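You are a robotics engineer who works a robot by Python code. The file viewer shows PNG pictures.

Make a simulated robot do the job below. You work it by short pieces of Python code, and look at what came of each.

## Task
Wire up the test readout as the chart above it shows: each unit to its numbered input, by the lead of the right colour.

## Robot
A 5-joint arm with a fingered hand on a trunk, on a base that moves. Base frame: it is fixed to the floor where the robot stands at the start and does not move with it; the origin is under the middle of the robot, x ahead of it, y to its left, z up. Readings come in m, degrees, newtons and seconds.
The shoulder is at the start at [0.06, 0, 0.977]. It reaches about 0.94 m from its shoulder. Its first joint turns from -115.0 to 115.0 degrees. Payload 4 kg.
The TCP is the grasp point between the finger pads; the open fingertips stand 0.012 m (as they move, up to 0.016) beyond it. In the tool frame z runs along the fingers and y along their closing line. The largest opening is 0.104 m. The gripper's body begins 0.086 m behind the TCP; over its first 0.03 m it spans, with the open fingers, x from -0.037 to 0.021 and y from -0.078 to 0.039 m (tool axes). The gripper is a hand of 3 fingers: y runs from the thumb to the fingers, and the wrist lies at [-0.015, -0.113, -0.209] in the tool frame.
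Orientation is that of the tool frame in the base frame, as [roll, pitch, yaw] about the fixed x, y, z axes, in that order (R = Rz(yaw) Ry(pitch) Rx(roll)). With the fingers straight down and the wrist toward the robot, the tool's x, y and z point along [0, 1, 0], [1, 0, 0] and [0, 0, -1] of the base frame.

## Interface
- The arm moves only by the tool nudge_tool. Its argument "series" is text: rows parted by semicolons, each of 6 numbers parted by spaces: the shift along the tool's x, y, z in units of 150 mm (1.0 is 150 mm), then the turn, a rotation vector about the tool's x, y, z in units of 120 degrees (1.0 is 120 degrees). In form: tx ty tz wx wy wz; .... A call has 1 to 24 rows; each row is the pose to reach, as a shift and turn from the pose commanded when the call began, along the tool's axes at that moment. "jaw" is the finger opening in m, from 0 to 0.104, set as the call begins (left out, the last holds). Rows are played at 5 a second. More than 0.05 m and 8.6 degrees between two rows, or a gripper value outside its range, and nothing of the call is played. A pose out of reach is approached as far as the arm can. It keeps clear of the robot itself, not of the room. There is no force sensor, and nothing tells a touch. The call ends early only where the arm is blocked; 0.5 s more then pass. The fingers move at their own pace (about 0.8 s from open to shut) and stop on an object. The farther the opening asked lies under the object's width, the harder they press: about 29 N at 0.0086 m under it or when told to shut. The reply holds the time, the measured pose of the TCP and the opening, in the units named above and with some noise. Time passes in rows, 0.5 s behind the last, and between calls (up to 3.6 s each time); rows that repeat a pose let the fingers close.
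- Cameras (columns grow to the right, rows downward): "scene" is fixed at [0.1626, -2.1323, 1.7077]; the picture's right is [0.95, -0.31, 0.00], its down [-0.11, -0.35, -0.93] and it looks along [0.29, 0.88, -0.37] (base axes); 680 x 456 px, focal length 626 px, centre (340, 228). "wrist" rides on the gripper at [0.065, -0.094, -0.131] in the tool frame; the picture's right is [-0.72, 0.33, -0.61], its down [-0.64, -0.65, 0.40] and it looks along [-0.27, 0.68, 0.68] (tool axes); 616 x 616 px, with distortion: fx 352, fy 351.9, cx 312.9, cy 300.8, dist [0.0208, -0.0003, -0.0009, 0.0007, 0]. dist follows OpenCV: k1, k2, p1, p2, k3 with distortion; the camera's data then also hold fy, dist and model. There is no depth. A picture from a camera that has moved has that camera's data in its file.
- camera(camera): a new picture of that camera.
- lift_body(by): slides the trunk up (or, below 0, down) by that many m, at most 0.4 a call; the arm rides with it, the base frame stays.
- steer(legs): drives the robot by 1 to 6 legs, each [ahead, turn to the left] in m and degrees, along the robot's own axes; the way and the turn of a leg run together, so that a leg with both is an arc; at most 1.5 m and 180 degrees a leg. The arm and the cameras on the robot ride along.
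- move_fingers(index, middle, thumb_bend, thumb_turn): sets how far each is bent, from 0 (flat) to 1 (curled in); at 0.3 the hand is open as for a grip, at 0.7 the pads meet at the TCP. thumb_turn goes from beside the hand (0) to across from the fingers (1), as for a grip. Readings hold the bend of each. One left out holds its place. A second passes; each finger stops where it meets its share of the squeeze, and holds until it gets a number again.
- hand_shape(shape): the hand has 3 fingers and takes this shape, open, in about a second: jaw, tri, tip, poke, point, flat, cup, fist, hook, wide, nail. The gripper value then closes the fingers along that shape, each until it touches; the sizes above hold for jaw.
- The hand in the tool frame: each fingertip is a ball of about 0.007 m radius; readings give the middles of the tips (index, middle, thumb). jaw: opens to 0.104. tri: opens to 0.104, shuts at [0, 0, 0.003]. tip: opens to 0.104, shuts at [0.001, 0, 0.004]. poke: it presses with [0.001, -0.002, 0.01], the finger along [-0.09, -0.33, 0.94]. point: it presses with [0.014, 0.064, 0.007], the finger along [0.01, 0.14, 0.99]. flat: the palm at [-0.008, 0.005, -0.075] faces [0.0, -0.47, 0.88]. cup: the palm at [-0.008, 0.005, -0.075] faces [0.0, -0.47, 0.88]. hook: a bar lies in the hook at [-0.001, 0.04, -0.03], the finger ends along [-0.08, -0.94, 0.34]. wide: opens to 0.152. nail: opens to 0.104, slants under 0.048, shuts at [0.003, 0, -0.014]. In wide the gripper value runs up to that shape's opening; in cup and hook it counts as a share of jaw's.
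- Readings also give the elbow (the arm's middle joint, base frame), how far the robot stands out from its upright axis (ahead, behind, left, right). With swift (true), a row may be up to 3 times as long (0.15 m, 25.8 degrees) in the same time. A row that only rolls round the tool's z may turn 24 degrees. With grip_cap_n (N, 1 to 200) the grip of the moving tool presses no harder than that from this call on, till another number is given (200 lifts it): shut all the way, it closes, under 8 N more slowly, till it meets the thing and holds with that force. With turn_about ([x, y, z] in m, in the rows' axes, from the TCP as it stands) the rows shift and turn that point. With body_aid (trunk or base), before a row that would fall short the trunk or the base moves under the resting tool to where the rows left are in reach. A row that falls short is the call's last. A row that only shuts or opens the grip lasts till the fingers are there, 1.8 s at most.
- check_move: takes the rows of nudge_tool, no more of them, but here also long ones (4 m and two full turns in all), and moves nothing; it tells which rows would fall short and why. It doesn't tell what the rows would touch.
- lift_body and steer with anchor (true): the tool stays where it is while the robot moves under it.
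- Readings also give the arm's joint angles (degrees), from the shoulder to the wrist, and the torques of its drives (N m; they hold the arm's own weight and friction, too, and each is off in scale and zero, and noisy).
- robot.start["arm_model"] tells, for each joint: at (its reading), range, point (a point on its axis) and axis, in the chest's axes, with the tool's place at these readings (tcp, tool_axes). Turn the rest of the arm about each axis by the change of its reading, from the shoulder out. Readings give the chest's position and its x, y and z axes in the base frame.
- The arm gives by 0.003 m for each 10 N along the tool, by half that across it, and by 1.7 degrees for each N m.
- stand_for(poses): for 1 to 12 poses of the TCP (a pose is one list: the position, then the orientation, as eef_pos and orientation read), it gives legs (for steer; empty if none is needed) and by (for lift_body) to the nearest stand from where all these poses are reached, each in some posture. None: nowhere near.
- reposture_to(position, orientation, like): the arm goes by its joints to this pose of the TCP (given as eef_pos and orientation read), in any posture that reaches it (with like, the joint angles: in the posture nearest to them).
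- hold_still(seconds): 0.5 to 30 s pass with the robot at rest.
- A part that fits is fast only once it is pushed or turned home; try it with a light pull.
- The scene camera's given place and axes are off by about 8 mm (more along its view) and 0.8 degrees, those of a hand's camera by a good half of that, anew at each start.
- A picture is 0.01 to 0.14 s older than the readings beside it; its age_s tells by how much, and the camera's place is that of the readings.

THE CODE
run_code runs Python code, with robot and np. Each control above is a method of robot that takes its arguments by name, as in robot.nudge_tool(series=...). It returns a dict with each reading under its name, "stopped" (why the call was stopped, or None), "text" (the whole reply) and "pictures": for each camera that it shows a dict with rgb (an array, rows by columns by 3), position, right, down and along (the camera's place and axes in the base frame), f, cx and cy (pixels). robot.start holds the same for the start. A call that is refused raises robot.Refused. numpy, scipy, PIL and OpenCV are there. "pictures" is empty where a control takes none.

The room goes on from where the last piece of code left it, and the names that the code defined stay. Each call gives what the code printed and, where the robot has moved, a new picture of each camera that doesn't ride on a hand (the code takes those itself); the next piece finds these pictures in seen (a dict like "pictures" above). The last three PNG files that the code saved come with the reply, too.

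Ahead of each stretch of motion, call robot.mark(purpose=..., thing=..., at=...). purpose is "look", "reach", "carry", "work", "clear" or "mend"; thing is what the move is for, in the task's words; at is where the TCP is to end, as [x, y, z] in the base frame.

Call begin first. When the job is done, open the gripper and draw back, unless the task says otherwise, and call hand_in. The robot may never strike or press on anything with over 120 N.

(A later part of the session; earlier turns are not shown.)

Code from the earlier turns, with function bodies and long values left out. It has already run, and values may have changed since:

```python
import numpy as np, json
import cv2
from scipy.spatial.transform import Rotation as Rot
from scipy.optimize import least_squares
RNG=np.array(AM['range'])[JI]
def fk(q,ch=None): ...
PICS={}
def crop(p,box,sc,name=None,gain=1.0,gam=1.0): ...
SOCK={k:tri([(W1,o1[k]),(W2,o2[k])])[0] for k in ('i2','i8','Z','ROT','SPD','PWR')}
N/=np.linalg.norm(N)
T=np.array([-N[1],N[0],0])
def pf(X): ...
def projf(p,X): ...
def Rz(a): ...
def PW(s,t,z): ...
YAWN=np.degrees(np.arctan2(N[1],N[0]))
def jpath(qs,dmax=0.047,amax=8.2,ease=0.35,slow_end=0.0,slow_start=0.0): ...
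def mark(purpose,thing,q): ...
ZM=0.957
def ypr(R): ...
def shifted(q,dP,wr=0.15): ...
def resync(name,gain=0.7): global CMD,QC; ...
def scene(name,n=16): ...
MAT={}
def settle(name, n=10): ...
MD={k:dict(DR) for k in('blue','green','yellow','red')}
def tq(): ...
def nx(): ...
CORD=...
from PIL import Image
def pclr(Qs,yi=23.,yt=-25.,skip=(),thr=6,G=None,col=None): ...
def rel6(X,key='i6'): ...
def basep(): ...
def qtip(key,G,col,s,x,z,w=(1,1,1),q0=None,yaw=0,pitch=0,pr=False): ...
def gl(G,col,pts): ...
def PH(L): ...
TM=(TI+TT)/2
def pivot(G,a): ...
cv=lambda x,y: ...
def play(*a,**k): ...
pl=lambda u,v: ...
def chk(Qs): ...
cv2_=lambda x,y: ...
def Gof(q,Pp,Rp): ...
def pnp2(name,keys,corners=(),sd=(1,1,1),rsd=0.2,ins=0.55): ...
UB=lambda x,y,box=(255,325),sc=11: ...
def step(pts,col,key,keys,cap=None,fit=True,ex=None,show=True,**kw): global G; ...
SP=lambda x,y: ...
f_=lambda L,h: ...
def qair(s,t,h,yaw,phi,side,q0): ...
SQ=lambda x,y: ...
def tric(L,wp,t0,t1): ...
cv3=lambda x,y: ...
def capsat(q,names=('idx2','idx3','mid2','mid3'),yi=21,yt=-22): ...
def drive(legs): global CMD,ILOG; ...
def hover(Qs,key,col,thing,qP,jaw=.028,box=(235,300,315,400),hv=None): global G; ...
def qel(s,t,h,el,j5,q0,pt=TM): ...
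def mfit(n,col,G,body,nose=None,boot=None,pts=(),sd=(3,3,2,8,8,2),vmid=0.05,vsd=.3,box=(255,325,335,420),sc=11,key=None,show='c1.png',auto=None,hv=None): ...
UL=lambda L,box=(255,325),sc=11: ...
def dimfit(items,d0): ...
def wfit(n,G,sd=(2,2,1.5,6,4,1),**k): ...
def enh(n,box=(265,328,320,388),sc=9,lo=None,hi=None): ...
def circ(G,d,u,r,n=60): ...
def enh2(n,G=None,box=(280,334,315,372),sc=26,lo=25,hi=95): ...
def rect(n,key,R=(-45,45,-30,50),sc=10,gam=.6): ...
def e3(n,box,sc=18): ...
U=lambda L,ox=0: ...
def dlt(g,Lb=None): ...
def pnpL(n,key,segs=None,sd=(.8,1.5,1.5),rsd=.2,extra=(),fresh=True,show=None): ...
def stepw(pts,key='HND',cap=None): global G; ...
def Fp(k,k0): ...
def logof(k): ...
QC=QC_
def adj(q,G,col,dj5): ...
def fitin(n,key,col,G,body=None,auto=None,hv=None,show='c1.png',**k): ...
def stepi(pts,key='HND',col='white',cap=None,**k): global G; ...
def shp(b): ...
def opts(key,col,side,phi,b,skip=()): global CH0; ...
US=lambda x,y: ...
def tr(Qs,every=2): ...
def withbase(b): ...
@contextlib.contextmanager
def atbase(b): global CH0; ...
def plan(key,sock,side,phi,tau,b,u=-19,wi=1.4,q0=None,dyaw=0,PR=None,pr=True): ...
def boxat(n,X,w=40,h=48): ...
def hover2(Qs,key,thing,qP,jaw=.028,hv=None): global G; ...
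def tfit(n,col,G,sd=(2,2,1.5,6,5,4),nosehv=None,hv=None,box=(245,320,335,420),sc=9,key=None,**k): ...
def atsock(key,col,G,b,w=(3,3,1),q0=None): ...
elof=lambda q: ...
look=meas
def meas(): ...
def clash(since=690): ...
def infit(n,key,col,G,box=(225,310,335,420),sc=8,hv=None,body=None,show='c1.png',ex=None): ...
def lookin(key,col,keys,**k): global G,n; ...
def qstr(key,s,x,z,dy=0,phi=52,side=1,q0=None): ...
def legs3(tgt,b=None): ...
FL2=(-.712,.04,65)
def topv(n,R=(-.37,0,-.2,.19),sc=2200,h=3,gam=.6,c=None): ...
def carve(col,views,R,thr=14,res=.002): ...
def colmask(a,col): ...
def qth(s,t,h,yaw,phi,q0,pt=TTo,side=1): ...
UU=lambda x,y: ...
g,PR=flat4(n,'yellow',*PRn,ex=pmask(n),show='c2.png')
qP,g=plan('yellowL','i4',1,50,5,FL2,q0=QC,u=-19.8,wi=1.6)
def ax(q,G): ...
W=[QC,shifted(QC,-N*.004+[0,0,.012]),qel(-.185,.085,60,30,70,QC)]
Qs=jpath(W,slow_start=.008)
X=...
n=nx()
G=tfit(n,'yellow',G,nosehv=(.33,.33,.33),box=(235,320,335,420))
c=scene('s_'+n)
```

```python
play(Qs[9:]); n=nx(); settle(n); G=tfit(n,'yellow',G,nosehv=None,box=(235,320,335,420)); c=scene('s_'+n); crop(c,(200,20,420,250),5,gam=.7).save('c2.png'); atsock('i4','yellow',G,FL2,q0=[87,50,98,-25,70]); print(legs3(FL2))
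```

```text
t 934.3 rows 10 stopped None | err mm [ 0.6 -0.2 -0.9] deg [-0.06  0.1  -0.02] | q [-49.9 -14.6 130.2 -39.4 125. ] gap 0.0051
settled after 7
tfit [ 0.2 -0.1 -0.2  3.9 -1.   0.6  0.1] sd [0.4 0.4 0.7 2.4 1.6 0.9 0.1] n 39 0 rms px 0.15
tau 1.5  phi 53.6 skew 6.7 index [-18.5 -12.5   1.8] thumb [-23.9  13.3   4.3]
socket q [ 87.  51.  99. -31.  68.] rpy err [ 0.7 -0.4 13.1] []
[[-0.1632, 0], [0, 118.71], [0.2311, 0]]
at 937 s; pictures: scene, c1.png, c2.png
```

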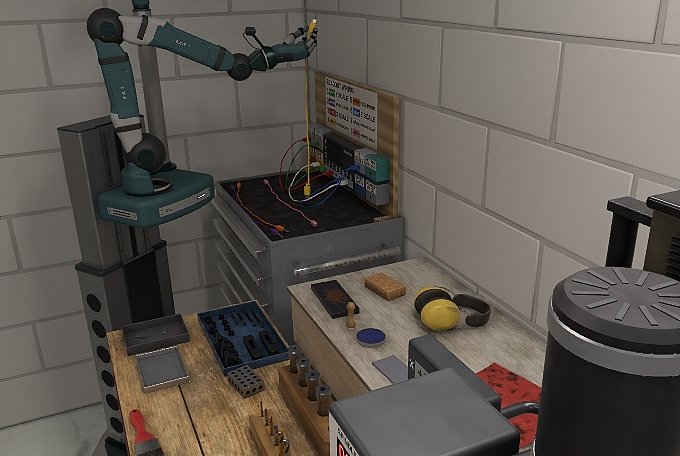

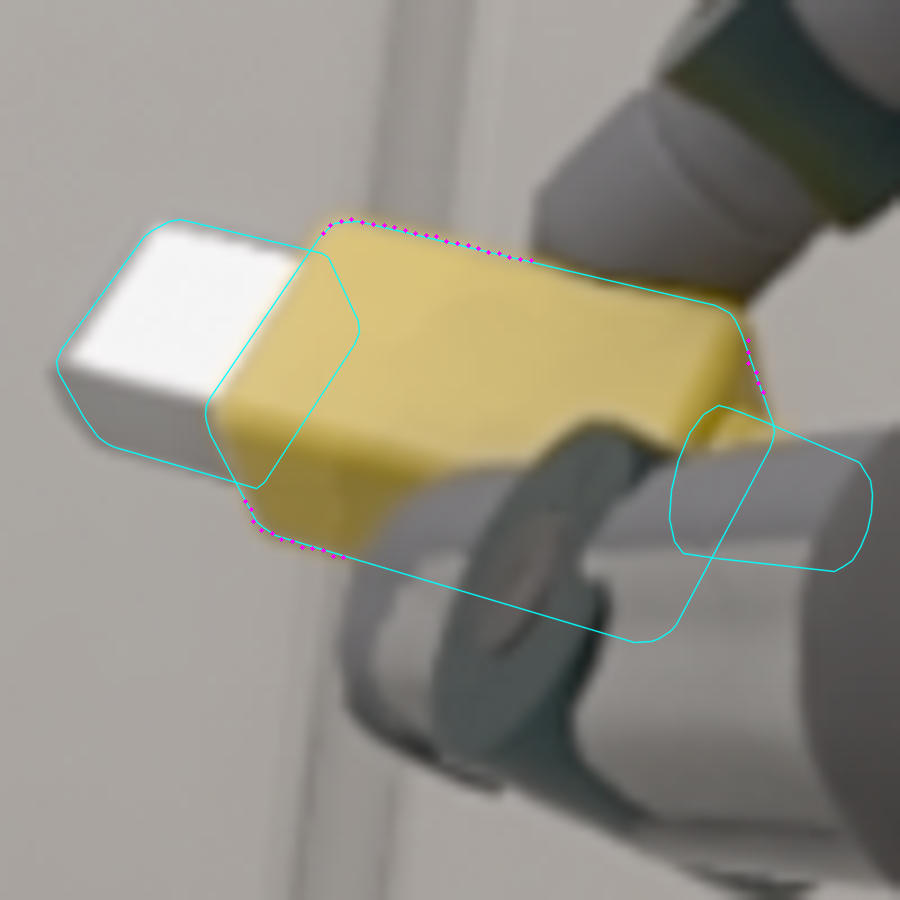

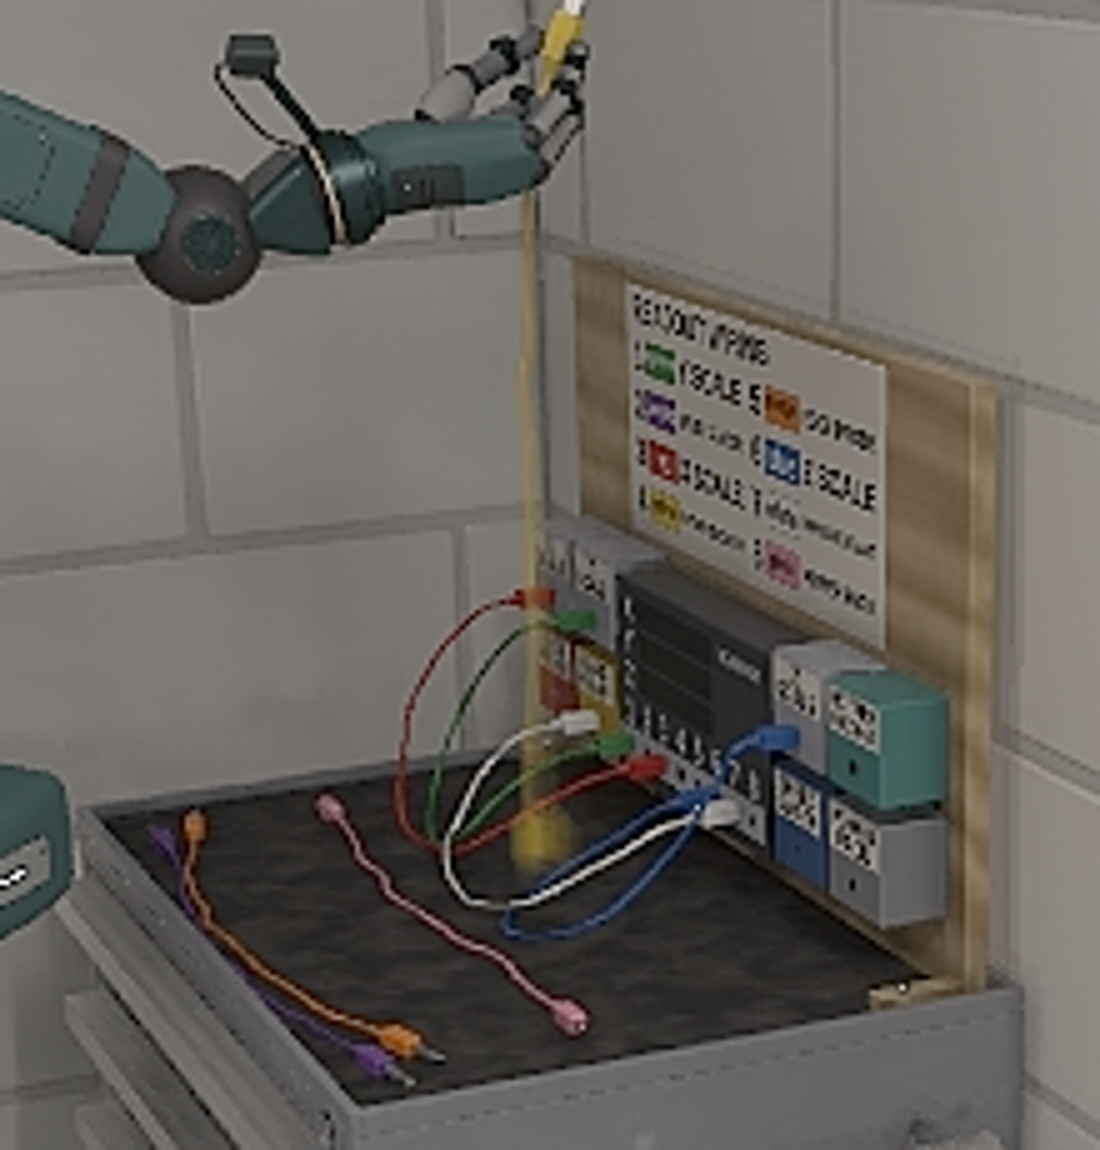

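```python
drive([[-.163,0],[0,42]])
q1=QC.copy(); q1[0]=42; Qs=jpath([QC,q1],dmax=.042,slow_end=.012,slow_start=.012); print(len(Qs),chk(Qs)[:22]); play(Qs)
drive([[0,65-basep()[2]]])
n=nx(); settle(n); G=tfit(n,'yellow',G,nosehv=None,box=(235,320,335,420)); print((pf(fk(QC)[0])-[0,0,ZM]).round(3))
```

```text
944.4 stopped None base [ -0.8116  -0.1628 -11.9103] err [ 1.6  0.7 -1.4]
22 every row is in reach

t 949.4 rows 22 stopped None | err mm [ 0.9  0.2 -0.4] deg [-0.23  0.41 -0.03] | q [ 41.9 -14.7 130.2 -39.3 124.6] gap 0.003
953.0 stopped None base [-0.8118 -0.1665 65.1897] err [ 0.1  0.7 -1. ]
settled after 2
tfit [ 0.2  0.  -0.8 -0.8 -0.1  1.2  0.1] sd [0.4 0.4 0.7 2.6 1.7 1.  0.2] n 38 0 rms px 0.17
tau 2.4  phi 53.6 skew 5.4 index [-19.  -12.6   2.5] thumb [-23.5  13.1   3.7]
[-0.328  0.105  0.598]
at 954 s; pictures: scene, c1.png
```

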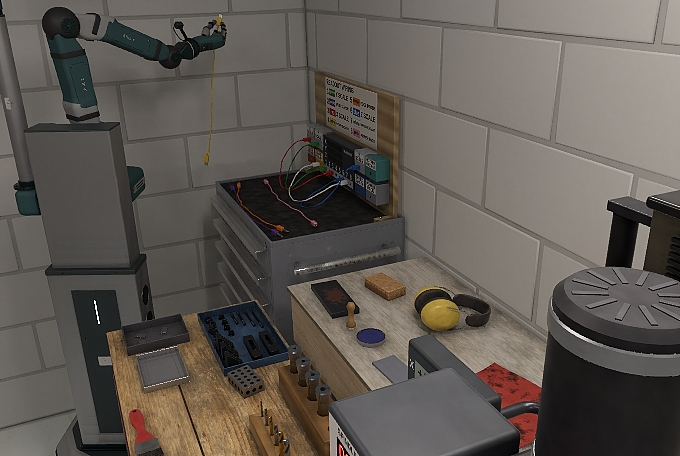

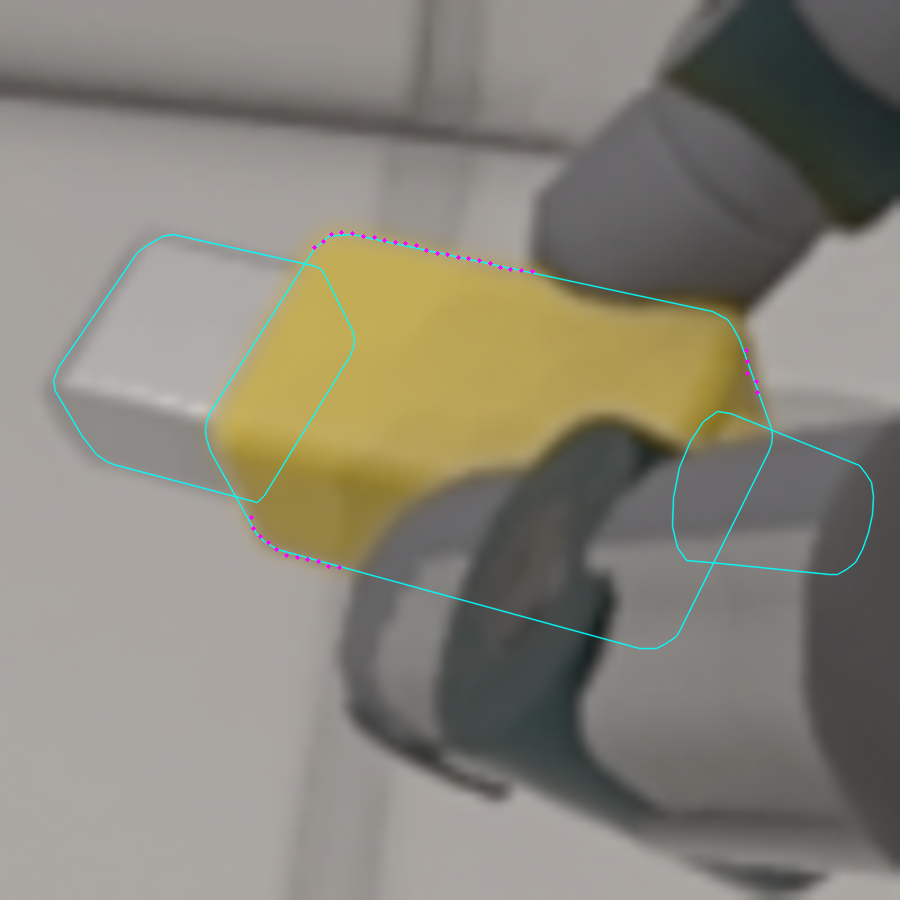

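```python
def hangpt(q,G,col='yellow'):
    P,R=fk(q); d=MD[col]; b=P+R@(G[0]+G[1]@[-d['L']-d['Lb'],0,0]); a=-R@G[1][:,0]; h=a[:2]/np.linalg.norm(a[:2]); th=np.arccos(-a[2]); return pf(b+np.r_[h*2*.028*np.sin(th/2),0])-[0,0,ZM]
q=qel(-.21,.075,570,-12,124,QC); print(q.round(0),hangpt(q,G).round(3),hangpt(QC,G).round(3))
Qs=jpath([QC,q],dmax=.02,slow_end=.006,slow_start=.008); print(len(Qs)); play(Qs)
def yel(k=8):
    out=[]
    for i in range(k):
        r=robot.camera(camera='scene'); a=r['pictures']['scene']['rgb'].astype(float)[130:215,190:320]; m=(a[...,0]>1.8*a[...,2])&(a[...,1]>.72*a[...,0])&(a[...,0]>70); m[:,105:]=False
        mm=cv2.erode(m.astype(np.uint8),np.ones((3,3),np.uint8)); v,u=np.nonzero(mm)
        if len(u): out.append((r['time_s'],round(u.mean()+190,1),round(v.mean()+130,1)))
    return out
print(yel(14))
```

```text
[ 49.   2. 117. -41. 124.] [-0.231  0.072  0.556] [-0.346  0.103  0.585]
9
t 959.6 rows 9 stopped None | err mm [0.1 1.2 1.1] deg [-0.3   0.01  0.06] | q [ 49.1   2.4 116.8 -41.  123.7] gap 0.0048
Traceback (most recent call last):
  File "code775", line 12, in <module>
    print(yel(14))
          ~~~^^^^
  File "code775", line 10, in yel
    if len(u): out.append((r['time_s'],round(u.mean()+190,1),round(v.mean()+130,1)))
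                           ~^^^^^^^^^^
KeyError: 'time_s'
at 960 s; pictures: scene
```

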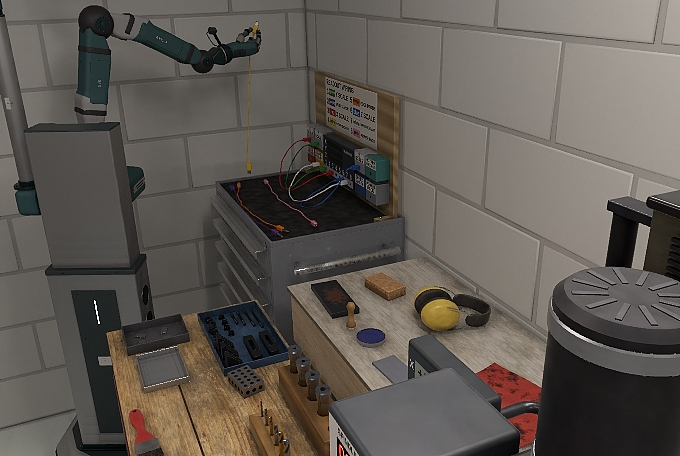

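```python
def yel(k=8):
    out=[]
    for i in range(k):
        r=robot.camera(camera='scene'); a=r['pictures']['scene']['rgb'].astype(float)[130:215,190:320]; m=(a[...,0]>1.8*a[...,2])&(a[...,1]>.72*a[...,0])&(a[...,0]>60); m[:,105:]=False
        mm=cv2.erode(m.astype(np.uint8),np.ones((3,3),np.uint8)); v,u=np.nonzero(mm)
        if len(u): out.append((round(float(u.mean())+190,1),round(float(v.mean())+130,1)))
    return out
print(yel(24)); c=scene('s_'+nx(),n=3); crop(c,(220,140,300,210),12,gam=.7).save('c1.png')
hp=hangpt(QC,G); print([ (h,projf(c,PW(hp[0],hp[1],ZM+h/1000))[0].round(1)) for h in (0,30,60,90)])
```

```text
[(257.5, 165.5), (261.0, 165.5), (264.0, 165.5), (266.8, 166.0), (268.8, 166.0), (269.8, 166.0), (269.9, 165.9), (269.9, 166.3), (269.0, 166.2), (267.6, 166.5), (267.3, 166.3), (265.0, 166.3), (261.9, 167.0), (259.0, 166.5), (255.6, 166.4), (255.6, 166.6), (252.1, 166.0), (249.9, 165.5), (247.5, 165.3), (247.5, 165.5), (246.1, 164.8), (245.7, 164.4), (245.6, 164.5), (246.4, 164.5)]
[(0, array([259.4, 186. ])), (30, array([258.9, 178.4])), (60, array([258.4, 170.9])), (90, array([257.9, 163.2]))]
at 965 s; pictures: c1.png
```

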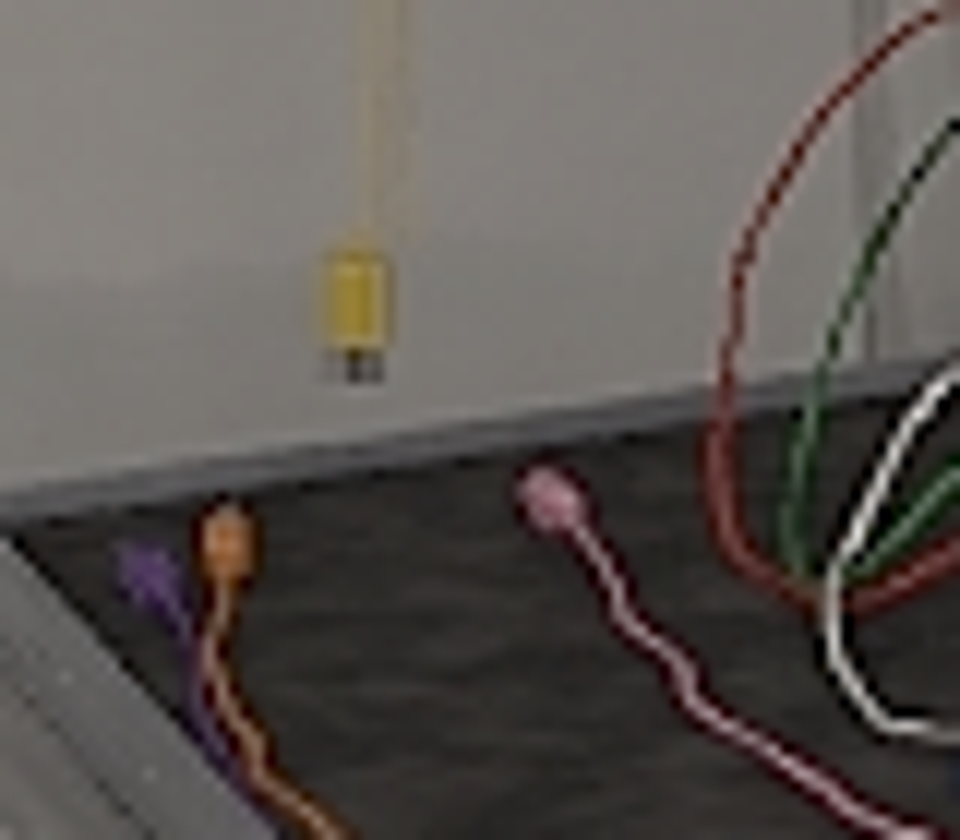

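```python
def wide(q,G):
    R=Rz(YAWN).T@fk(q)[1]@G[1]; a=R[:,0]; v=np.cross(a,[0,0,1.]); Rr=Rot.from_rotvec(v/np.linalg.norm(v)*np.arccos(a[2])).as_matrix(); z=Rr@R[:,2]; return round(float(np.degrees(np.arctan2(z[1],z[0]))))
print(wide(QC,G),ax(QC,G))
for el in (-12,0,12):
    for j5 in (70,90,110,124): q=qel(-.21,.075,515,el,j5,QC); print(el,j5,q.round(0),'axis',ax(q,G),'top faces',wide(q,G))
print(yel(26))
```

```text
-118 (17, 58)
-12 70 [ 51.   3. 120. -46.  70.] axis (59, 34) top faces -148
-12 90 [ 51.   5. 121. -48.  90.] axis (51, 46) top faces -137
-12 110 [ 50.   6. 121. -49. 110.] axis (34, 55) top faces -126
-12 124 [ 49.   7. 121. -50. 124.] axis (17, 58) top faces -118
0 70 [ 51.  -1. 117. -25.  70.] axis (54, 25) top faces -143
0 90 [ 51.  -0. 118. -28.  90.] axis (45, 36) top faces -134
0 110 [ 50.   0. 119. -30. 110.] axis (30, 44) top faces -124
0 124 [ 49.   1. 120. -31. 124.] axis (17, 46) top faces -118
12 70 [ 51.  -3. 110.  -5.  70.] axis (52, 15) top faces -138
12 90 [ 51.  -3. 112.  -7.  90.] axis (41, 26) top faces -130
12 110 [ 50.  -3. 114.  -9. 110.] axis (28, 32) top faces -123
12 124 [ 49.  -2. 115. -10. 124.] axis (16, 34) top faces -118
[(266.1, 166.1), (265.0, 166.5), (263.0, 167.0), (260.3, 166.1), (257.9, 166.6), (257.9, 166.6), (252.9, 165.9), (252.9, 166.1), (250.9, 165.5), (249.2, 165.4), (248.5, 164.8), (248.5, 164.8), (248.5, 164.5), (249.1, 164.7), (250.1, 165.0), (250.1, 165.0), (252.1, 164.8), (254.6, 165.8), (257.0, 165.3), (257.0, 165.3), (259.6, 165.5), (261.8, 165.4), (263.7, 165.8), (265.7, 166.2), (265.6, 166.2), (266.4, 166.0)]
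at 970 s; pictures: none, as the robot has not moved
```

```python
def qhang(s,t,h,el,j5,q0):
    x=np.array([s+.02,t]); q=q0
    for _ in range(3): q=qel(x[0],x[1],h,el,j5,q); x+=np.array([s,t])-hangpt(q,G)[:2]
    return q
W=[]; q=QC
for h in (555,540,528,521,518,516,514.5,513,511.5,510,508.5,508.5): q=qhang(-.236,.07,h,-12,124,q); W.append(q)
play(W); print(yel(10)); c=scene('s_'+nx(),n=3); crop(c,(220,140,300,210),12,gam=.7).save('c1.png')
print([ (h,projf(c,PW(-.236,.07,ZM+h/1000))[0].round(1)) for h in (0,27)])
```

```text
t 975.9 rows 12 stopped None | err mm [ 0.2  0.1 -0.6] deg [-0.33  0.12 -0.09] | q [ 49.3   6.7 123.  -51.4 123.7] gap 0.0048
[(251.0, 180.0), (251.0, 180.0), (251.1, 179.9), (251.0, 180.0), (251.0, 180.0), (251.0, 180.0), (251.0, 180.0), (251.0, 180.0), (251.0, 180.0), (251.0, 180.0)]
[(0, array([258.3, 186.3])), (27, array([257.9, 179.5]))]
at 976 s; pictures: scene, c1.png
```

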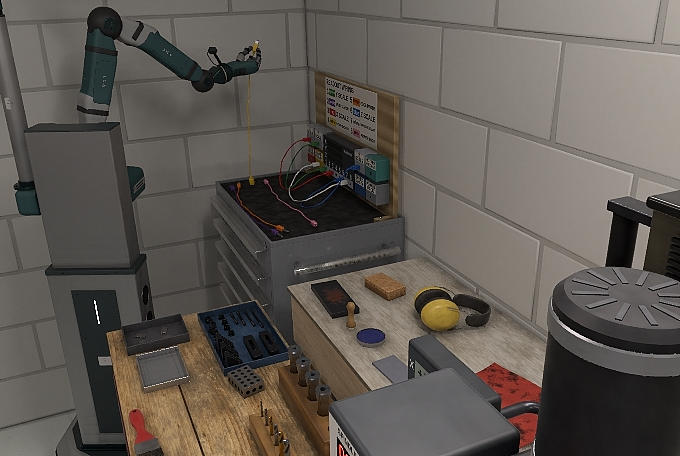

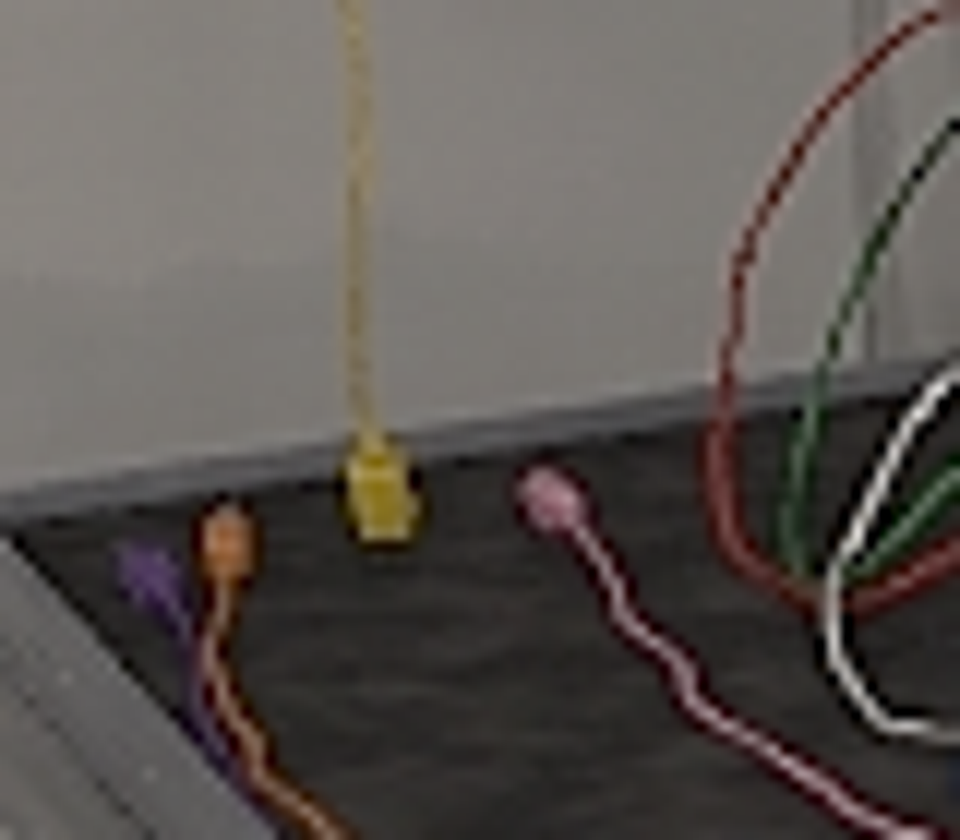

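```python
W=[QC]
for s,t,h,el,j5 in ((-.262,.05,503,-11,123),(-.285,.015,478,-8,121),(-.305,-.03,440,-3,117),(-.31,-.085,390,4,110),(-.29,-.135,340,10,102)): W.append(qhang(s,t,h,el,j5,W[-1])); print(W[-1].round(0),wide(W[-1],G),ax(W[-1],G))
Qs=jpath(W,dmax=.03,slow_start=.012); t_=chk(Qs); print(len(Qs),t_[:22])
if t_.startswith('every'): play(Qs)
n=nx(); settle(n); G=tfit(n,'yellow',G,nosehv=None,box=(235,320,335,420),show=None); c=scene('s_'+n); crop(c,(220,120,330,220),9,gam=.7).save('c1.png'); Image.fromarray(PICS[n]['rgb']).save('c2.png')
```

```text
[ 51.   2. 129. -52. 123.] -120 (17, 57)
[ 54.  -2. 136. -52. 121.] -124 (16, 54)
[ 58.  -5. 142. -50. 117.] -130 (15, 48)
!! qel [0.5 0.1 0.2 0.7]
[ 65.  -3. 145. -47. 110.] -139 (14, 40)
[ 70.   4. 141. -45. 102.] -146 (14, 32)
11 every row is in reach

t 978.6 rows 11 stopped None | err mm [-1.3 -0.4  0.6] deg [-0.45 -0.08 -0.02] | q [ 70.5   3.5 141.4 -44.9 101.5] gap 0.0032
tfit [-0.3  0.3  0.5  0.9 -0.6  4.7  0.2] sd [0.4 0.4 0.7 2.7 1.7 1.1 0.1] n 40 0 rms px 0.18
tau 1.5  phi 53.2 skew 0.7 index [-20.1 -12.6   2.8] thumb [-22.3  13.7   3.8]
at 979 s; pictures: scene, c1.png, c2.png
```

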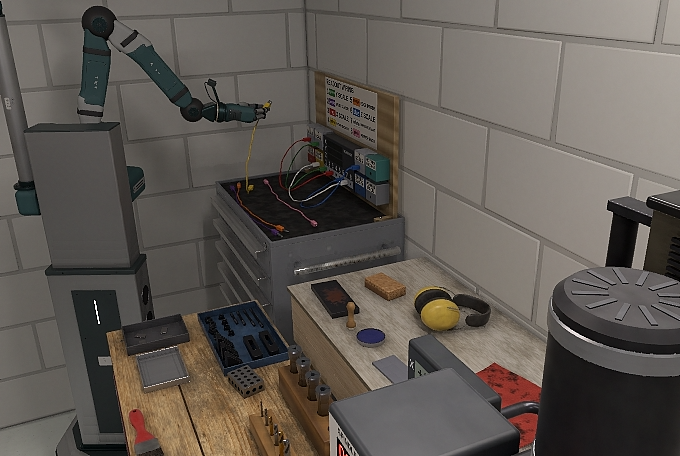

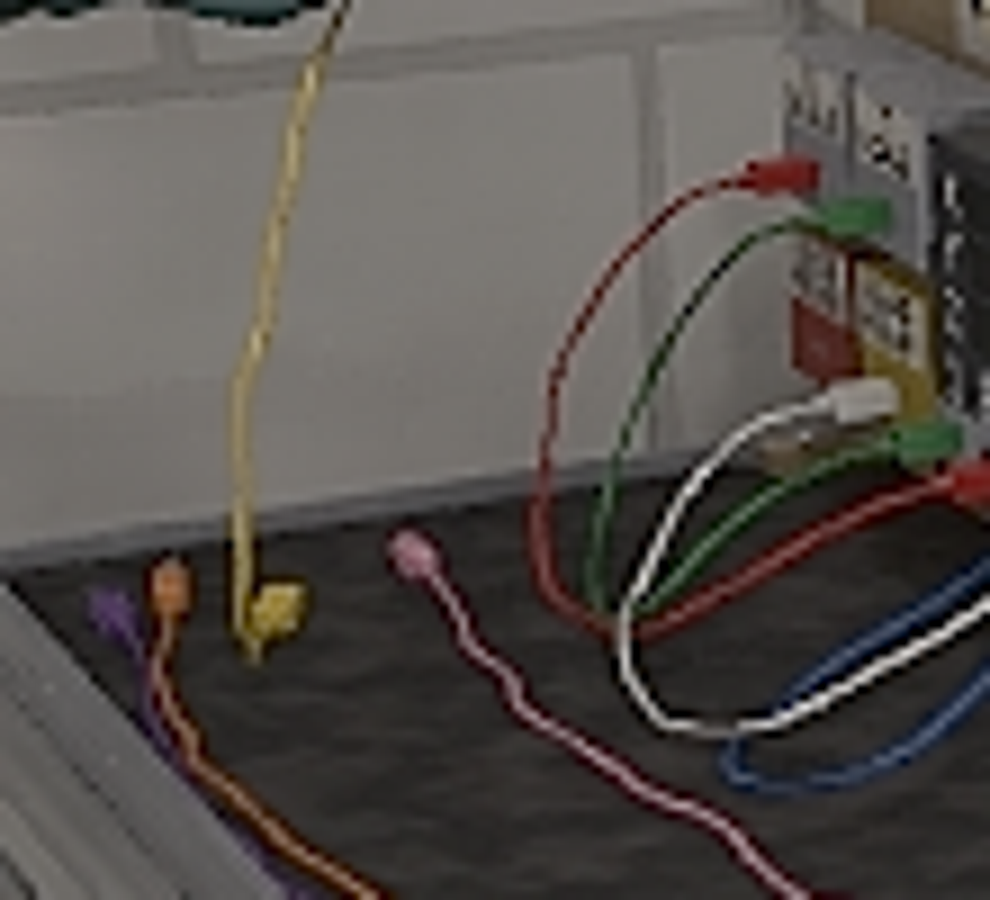

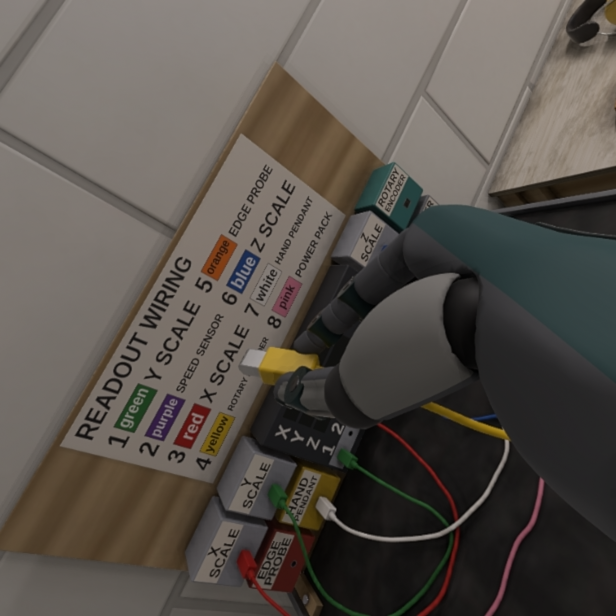

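```python
q1=qel(-.265,-.14,310,22,50,QC); print(q1.round(0),ax(q1,G)); Qs=jpath([QC,q1]); print(chk(Qs)[:22]); play(Qs)
n=nx(); settle(n); G=tfit(n,'yellow',G,nosehv=None,box=(235,320,335,420),show=None)
b=basep(); v=np.array([-.712,.038])-b[:2]; hd=np.degrees(np.arctan2(v[1],v[0])); print(np.linalg.norm(v),hd,2*(hd-b[2]))
```

```text
[ 72.  -2. 137. -23.  50.] (41, -6)
every row is in reach

t 980.9 rows 8 stopped None | err mm [-0.6 -1.   1. ] deg [-0.4  -0.   -0.02] | q [ 72.5  -2.5 136.6 -22.2  49.6] gap 0.0032
settled after 2
tfit [-0.2  0.2 -0.1  0.9 -5.8  0.6  0.2] sd [0.4 0.4 0.7 2.9 1.8 1.3 0.1] n 41 0 rms px 0.17
tau 0.6  phi 47.5 skew -0.1 index [-19.7 -12.7   3.3] thumb [-21.5  13.6   4.1]
0.2275528290309747 63.986718949853966 -2.405962100292072
at 981 s; pictures: scene
```

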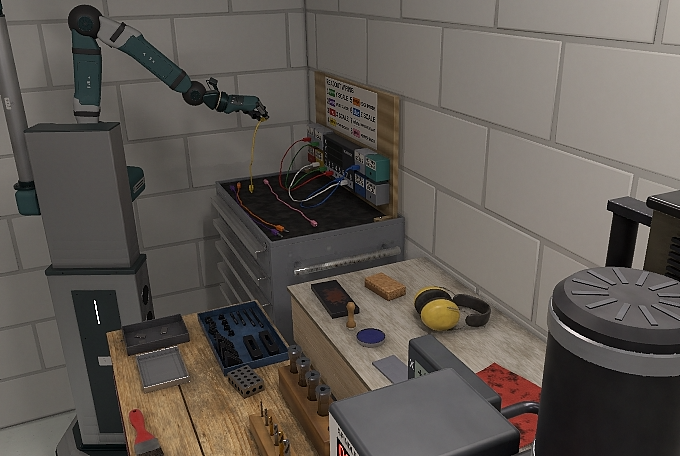

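```python
MAT.pop('yellowL',None); MAT['yellowR']=(PW(-.25,.09,ZM+.0073),YAWN+55)
drive([[.2275,-2.0]])
CORD['white']=PH([(-37,35,70),(-80,30,55),(-125,10,30),(-165,-30,14),(-185,-90,8),(-178,-150,8),(-145,-195,20),(-95,-215,48),(-37,-221,69)])
CORD['red i3']=PH([(-37,-97,69),(-70,-95,52),(-110,-80,25),(-140,-60,10),(-158,-25,8)])
for w in ((3,3,1),(3,1,1),(3,.6,1),(2.5,.7,1),(2.5,.5,1)):
    q=qtip('i4',G,'yellow',-10,0,0,w=w,q0=[87,50,98,-25,70]); print(w,q.round(1),ypr(Rz(YAWN).T@fk(q)[1]@G[1]),'el %.0f'%elof(q),[c[:3] for c in pclr([qtip('i4',G,'yellow',4,0,0,w=w,q0=q)],13,-14,thr=5)])
n=nx(); settle(n); G=tfit(n,'yellow',G,nosehv=None,box=(235,320,335,420),show=None); Image.fromarray(PICS[n]['rgb']).save('c2.png')
```

```text
983.2 stopped None base [-0.712   0.0363 63.0897] err [-1.8 -1.   1. ]
(3, 3, 1) [ 86.3  47.  102.8 -26.7  63.4] [21.3 -1.   1.1] el 33 []
(3, 1, 1) [ 86.2  48.7 104.5 -34.2  66.4] [19.8 -5.9  0.1] el 29 []
(3, 0.6, 1) [ 86.2  51.3 105.6 -43.1  70.1] [ 18.4 -11.9  -1. ] el 24 []
(2.5, 0.7, 1) [ 86.2  50.2 105.3 -39.4  69.2] [18.6 -9.7 -0.1] el 26 []
(2.5, 0.5, 1) [ 86.1  52.6 105.7 -46.5  72. ] [ 17.7 -14.6  -1. ] el 22 []
settled after 2
tfit [-0.1 -0.1 -0.3  0.4  0.7 -0.4  0.1] sd [0.3 0.4 0.7 2.8 1.8 1.3 0.1] n 42 0 rms px 0.16
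tau 0.2  phi 48.2 skew 0.4 index [-19.6 -12.6   3.7] thumb [-21.6  13.7   4.2]
at 983 s; pictures: scene, c2.png
```

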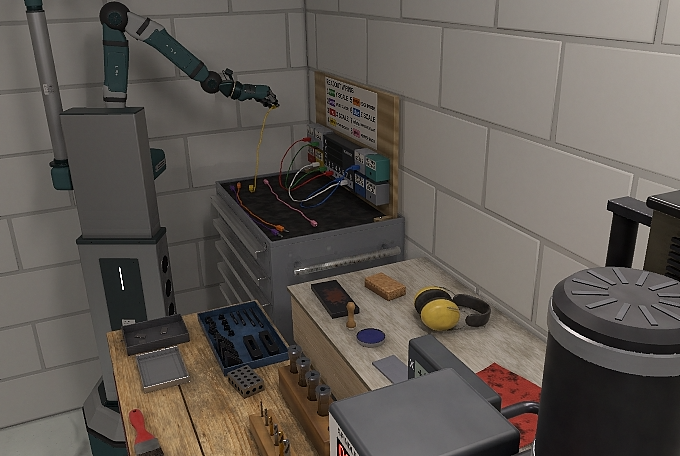

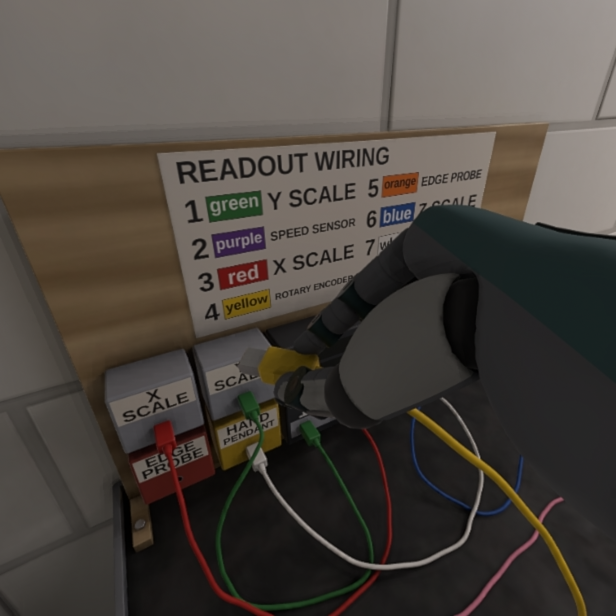

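```python
def qatt(key,G,col,s,x,z,pitch,roll,q0):
    "nose tip at (s,right,up); pitch and roll as given, the yaw as the arm leaves it"
    X=SOCK[key]+(s*N-x*T+np.array([0,0,z]))/1000; pt=G[0]+G[1]@[MD[col]['Ln'],0,0]
    def f(q): P,R=fk(q); e=Rot.from_matrix(Rz(YAWN).T@R@G[1]).as_euler('ZYX',degrees=True); return np.r_[(P+R@pt-X)*1e4,e[1]-pitch,e[2]-roll]
    r=least_squares(f,np.clip(np.array(q0,float),RNG[:,0]+.6,RNG[:,1]-.6),bounds=(RNG[:,0]+.5,RNG[:,1]-.5))
    if np.abs(r.fun).max()>.3: print('!! qatt',r.fun.round(1))
    return r.x
qS=qatt('i4',G,'yellow',-10,0,1,-7,1,[86,50,105,-39,69]); print(qS.round(1),ypr(Rz(YAWN).T@fk(qS)[1]@G[1]))
qa=qatt('i4',G,'yellow',-40,4,28,-7,1,qS); qb=qel(-.18,-.11,190,26,62,QC)
Qs=jpath([QC,qb,qa,qS],slow_end=.012); print(len(Qs),pclr(Qs,13,-14,thr=6,G=G,col='yellow'),chk(Qs)[:22]); mark('carry','yellow lead',qS); play(Qs)
T0=tq(); e=look('i4','yellow',['i2','i4','i5'],sd=(2,2,2),nosehv=None); Image.fromarray(PICS[n]['rgb']).save('c2.png')
```

```text
[ 86.2  49.  105.  -36.1  68.2] [18.5 -7.   1. ]
11 [] every row is in reach

t 985.9 rows 11 stopped None | err mm [-0.9 -2.9  1.8] deg [-0.29 -0.06 -0.14] | q [ 86.4  48.8 105.  -36.1  67.9] gap 0.0037
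settled after 3
force [ 0.  0. -0.] gap 0.0037
pnp [-0.01 -0.63  0.38 -0.03 -0.01 -0.  ] res px [ 0.03  0.02 -0.1  -0.08  0.07  0.05]
tfit [ 0.5 -0.1  0.5 -0.8  0.7 -0.2  0.3] sd [0.3 0.3 0.5 2.1 1.5 1.2 0.1] n 42 0 rms px 0.22
tau 0.9  phi 48.9 skew 0.5 index [-20.1 -12.5   3. ] thumb [-20.9  12.9   4. ]
tip (s,right,up) [-11.11   3.15   3.52] ypr [18.2 -6.2 -0.1]
at 986 s; pictures: scene, c1.png, c2.png
```

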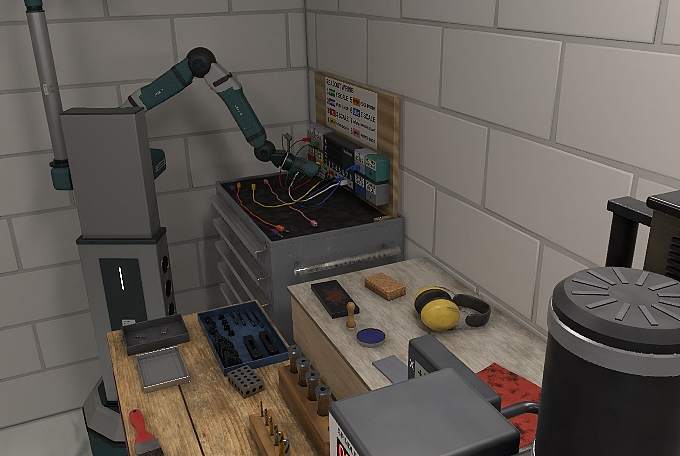

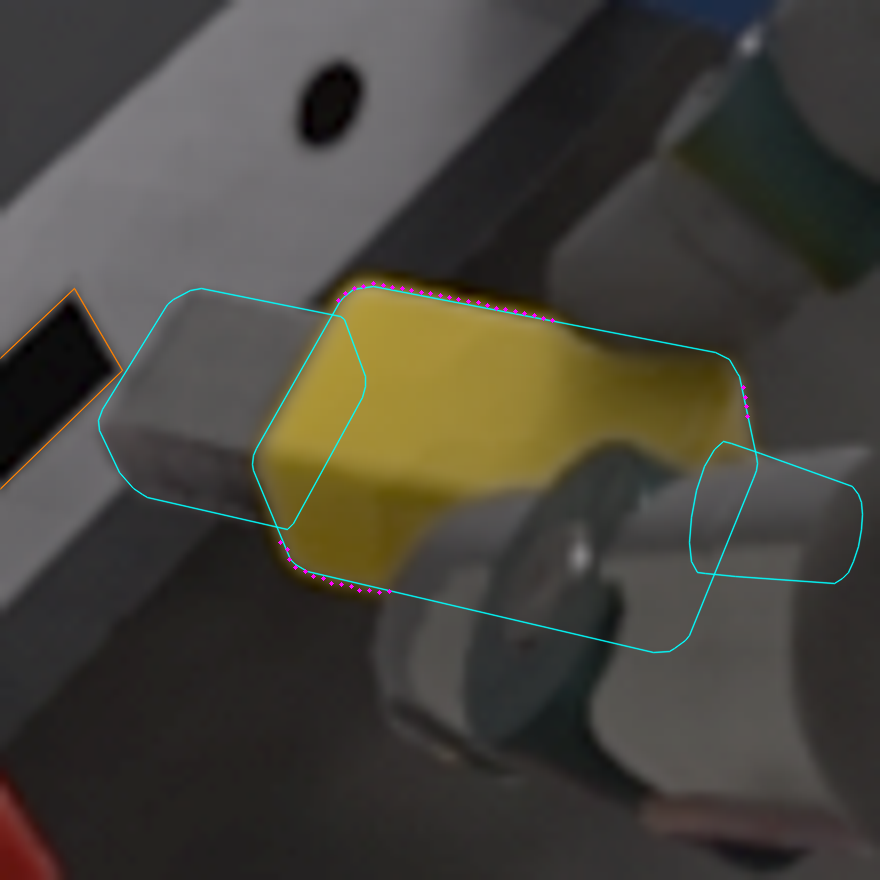

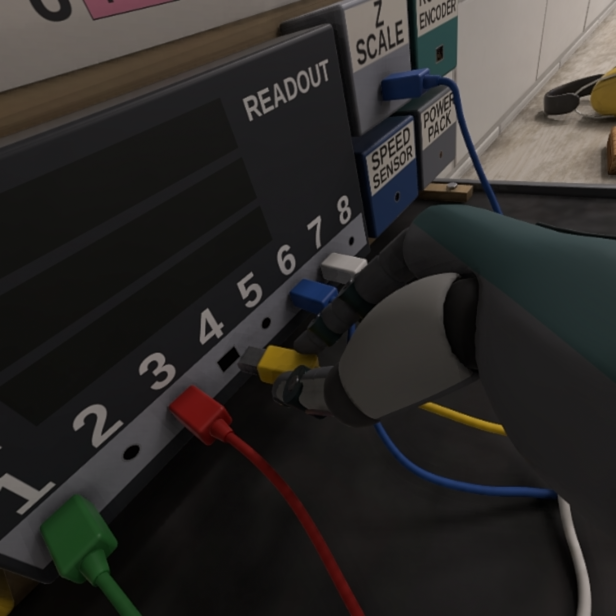

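```python
resync(n,1.0); PI,RO=-6,0
q=qatt('i4',G,'yellow',-4.2,1.35,-.3,PI,RO,QC); mark('carry','yellow lead',q)
play([qatt('i4',G,'yellow',-8,2.5,.3,PI,RO,QC),q]); e=look('i4','yellow',['i2','i5','i8'],box=(215,310,335,420),nosehv=(-.33,-.33,-.33))
```

```text
t 986.8 rows 2 stopped None | err mm [0.2 0.7 0.8] deg [0.15 0.16 0.02] | q [ 86.   49.6 103.5 -35.   67.9] gap 0.0042
settled after 2
force [-0.9 -0.5  0.6] gap 0.0042
pnp [-0.49 -0.35 -0.   -0.05 -0.   -0.1 ] res px [ 0.    0.   -0.01  0.    0.02 -0.01]
tfit [ 0.1 -0.1 -0.  -0.8  0.9  0.1  0.3] sd [0.3 0.3 0.5 2.  0.8 0.5 0.1] n 42 26 rms px 0.25
tau 1.7  phi 49.8 skew 0.5 index [-20.3 -12.4   2.8] thumb [-21.   13.    4.1]
tip (s,right,up) [-4.61  0.68 -0.99] ypr [18.6 -5.  -0.6]
at 987 s; pictures: scene, c1.png
```

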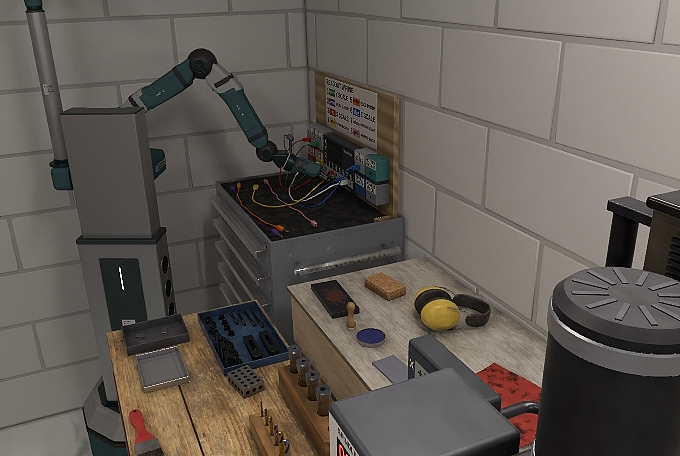

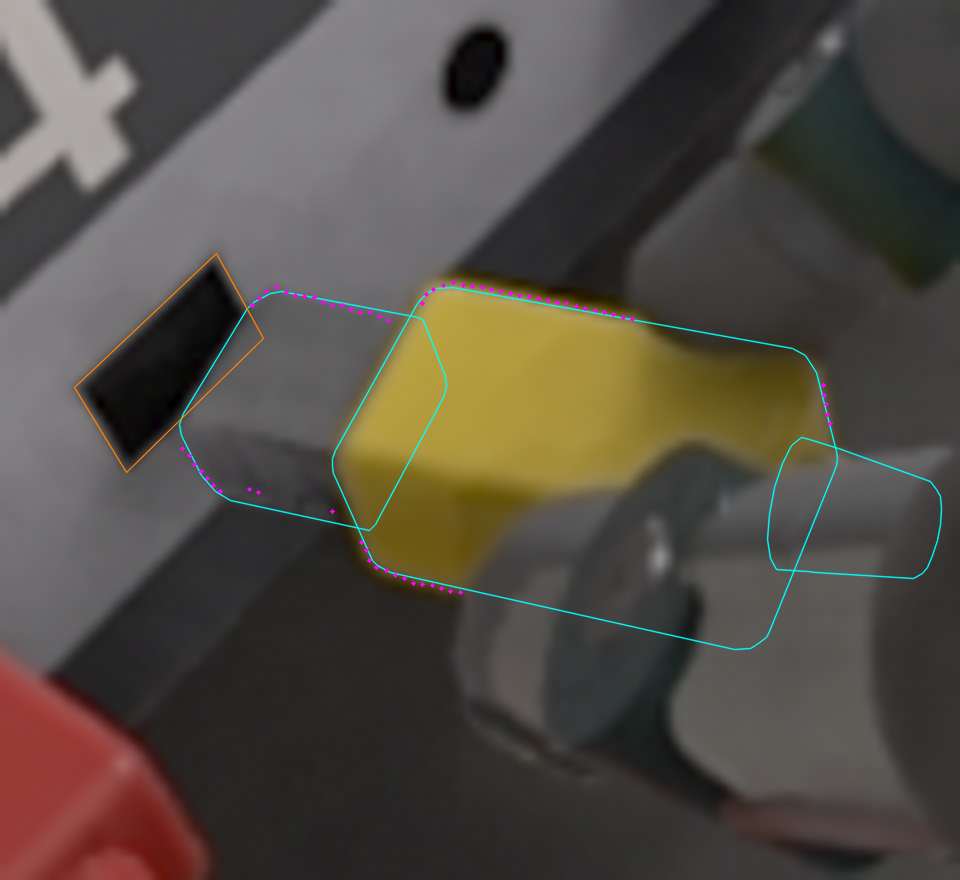

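```python
mark('work','yellow lead',qtip('i4',G,'yellow',12.8,0,0))
play(gl(G,'yellow',[(1.5,.35,.75),(4.5,-.65,1.0),(7,-1.5,1.2),(9.3,-2.3,1.4)])); e=look('i4','yellow',['i2','i5','i8'],box=(215,310,335,420),nosehv=None,halves=(4,2.5,1.5))
```

```text
t 988.2 rows 4 stopped None | err mm [-1.7 -0.5 -0. ] deg [0.17 0.22 0.03] | q [ 85.7  50.1 101.9 -33.8  68.1] gap 0.0043
force [-3.8  0.6  0.9] gap 0.0043
pnp [-0.28 -0.09 -0.01  0.03  0.01 -0.02] res px [ 0.01  0.01 -0.01 -0.04  0.02  0.02]
tfit [-0.9  0.1 -0.1 -0.2  2.8  0.5  0.2] sd [0.3 0.3 0.6 2.2 1.6 1.1 0.1] n 35 0 rms px 0.20
tau 1.9  phi 52.7 skew 0.1 index [-19.8 -11.2   2.7] thumb [-21.7  12.3   3.5]
tip (s,right,up) [ 2.4  -0.92 -0.75] ypr [19.4 -2.2 -0.6]
at 988 s; pictures: scene, c1.png
```

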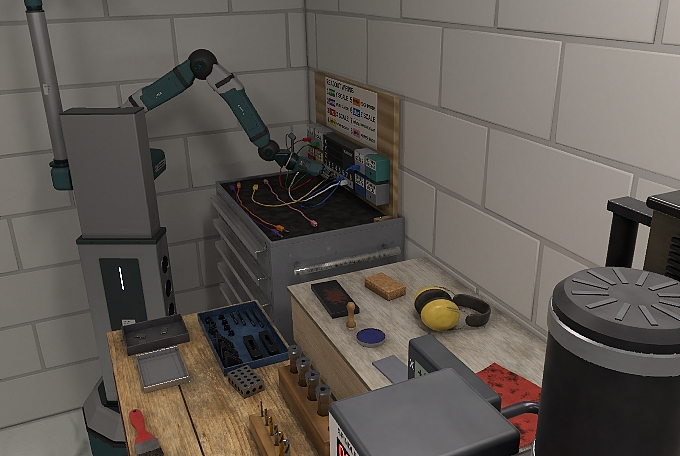

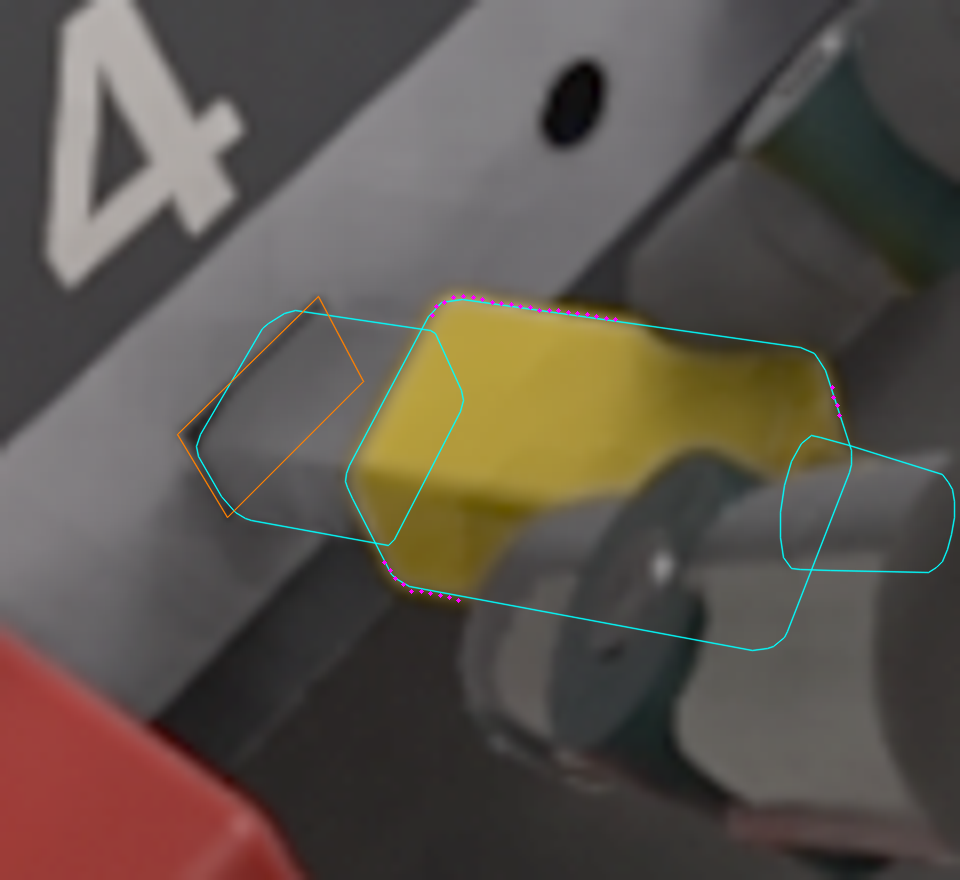

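```python
def qpt(X,el,tau,q0,side=1):
    "pinch centre at X, roll axis el under level, thumb high by tau"
    def f(q): P,R=fk(q); return np.r_[(P+R@TM-X)*1e4,elof(q)-el,np.degrees(np.arcsin(-R[2,1]))-tau]
    return least_squares(f,np.array(q0,float),bounds=(RNG[:,0]+.5,RNG[:,1]-.5)).x
def pinch(q): P,R=fk(q); return P+R@TM
tauof=lambda q:np.degrees(np.arcsin(-fk(q)[1][2,1]))
def lyaw(q): y=Rz(YAWN).T@fk(q)[1][:,1]; return np.degrees(np.arctan2(y[0],-y[1]))
def sw(pts):
    "rows of (ds,dright,dup,el,tau) for the pinch centre"
    X=pinch(QC); q=QC; out=[]
    for a,b,c_,el,ta in pts: q=qpt(X+(a*N-b*T+np.array([0,0,c_]))/1000,el,ta,q); out.append(q)
    return out
print(elof(QC),tauof(QC),lyaw(QC),rel6(pinch(QC),'i4'))
Qs=sw([(.5,-2,.3,25,2),(1,-4.5,.5,22,3),(1.3,-7,.6,19,3.5)]); print([round(lyaw(q),1) for q in Qs],Qs[-1].round(1),[c[:3] for c in pclr(Qs,13,-14,thr=5)])
play(Qs); lookin('i4','yellow',['i2','i5','i8'],box=(215,310,335,420))
```

```text
27.968559628786867 1.0014157329904632 19.64033998952952 [-27.5394  10.3751   1.7582]
[np.float64(18.0), np.float64(16.8), np.float64(16.1)] [ 85.   54.6 103.5 -49.1  79.7] []
t 989.2 rows 3 stopped None | err mm [-0.8 -0.8  0.1] deg [-0.19  0.29  0.01] | q [ 85.1  54.4 103.5 -48.7  79.4] gap 0.0035
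settled after 8
force [-1.7  2.4  0.1] gap 0.0035
pnp [-0.16 -0.19 -0.1  -0.02  0.   -0.01] res px [ 0.02  0.01 -0.04 -0.03  0.02  0.01]
depth,yaw,pitch,roll [ 4.  12.7 -7.3 -0.7] sd [0.6 1.2 2.  2.8] off [-0.13  0.06] n 19 cost 4.6 TCP [-30.4   5.1   3.3]
tau 4.6  phi 60.9 skew 2.9 index [-16.2  -7.6   4.9] thumb [-18.3  13.1   6.3]
at 990 s; pictures: scene, c1.png
```

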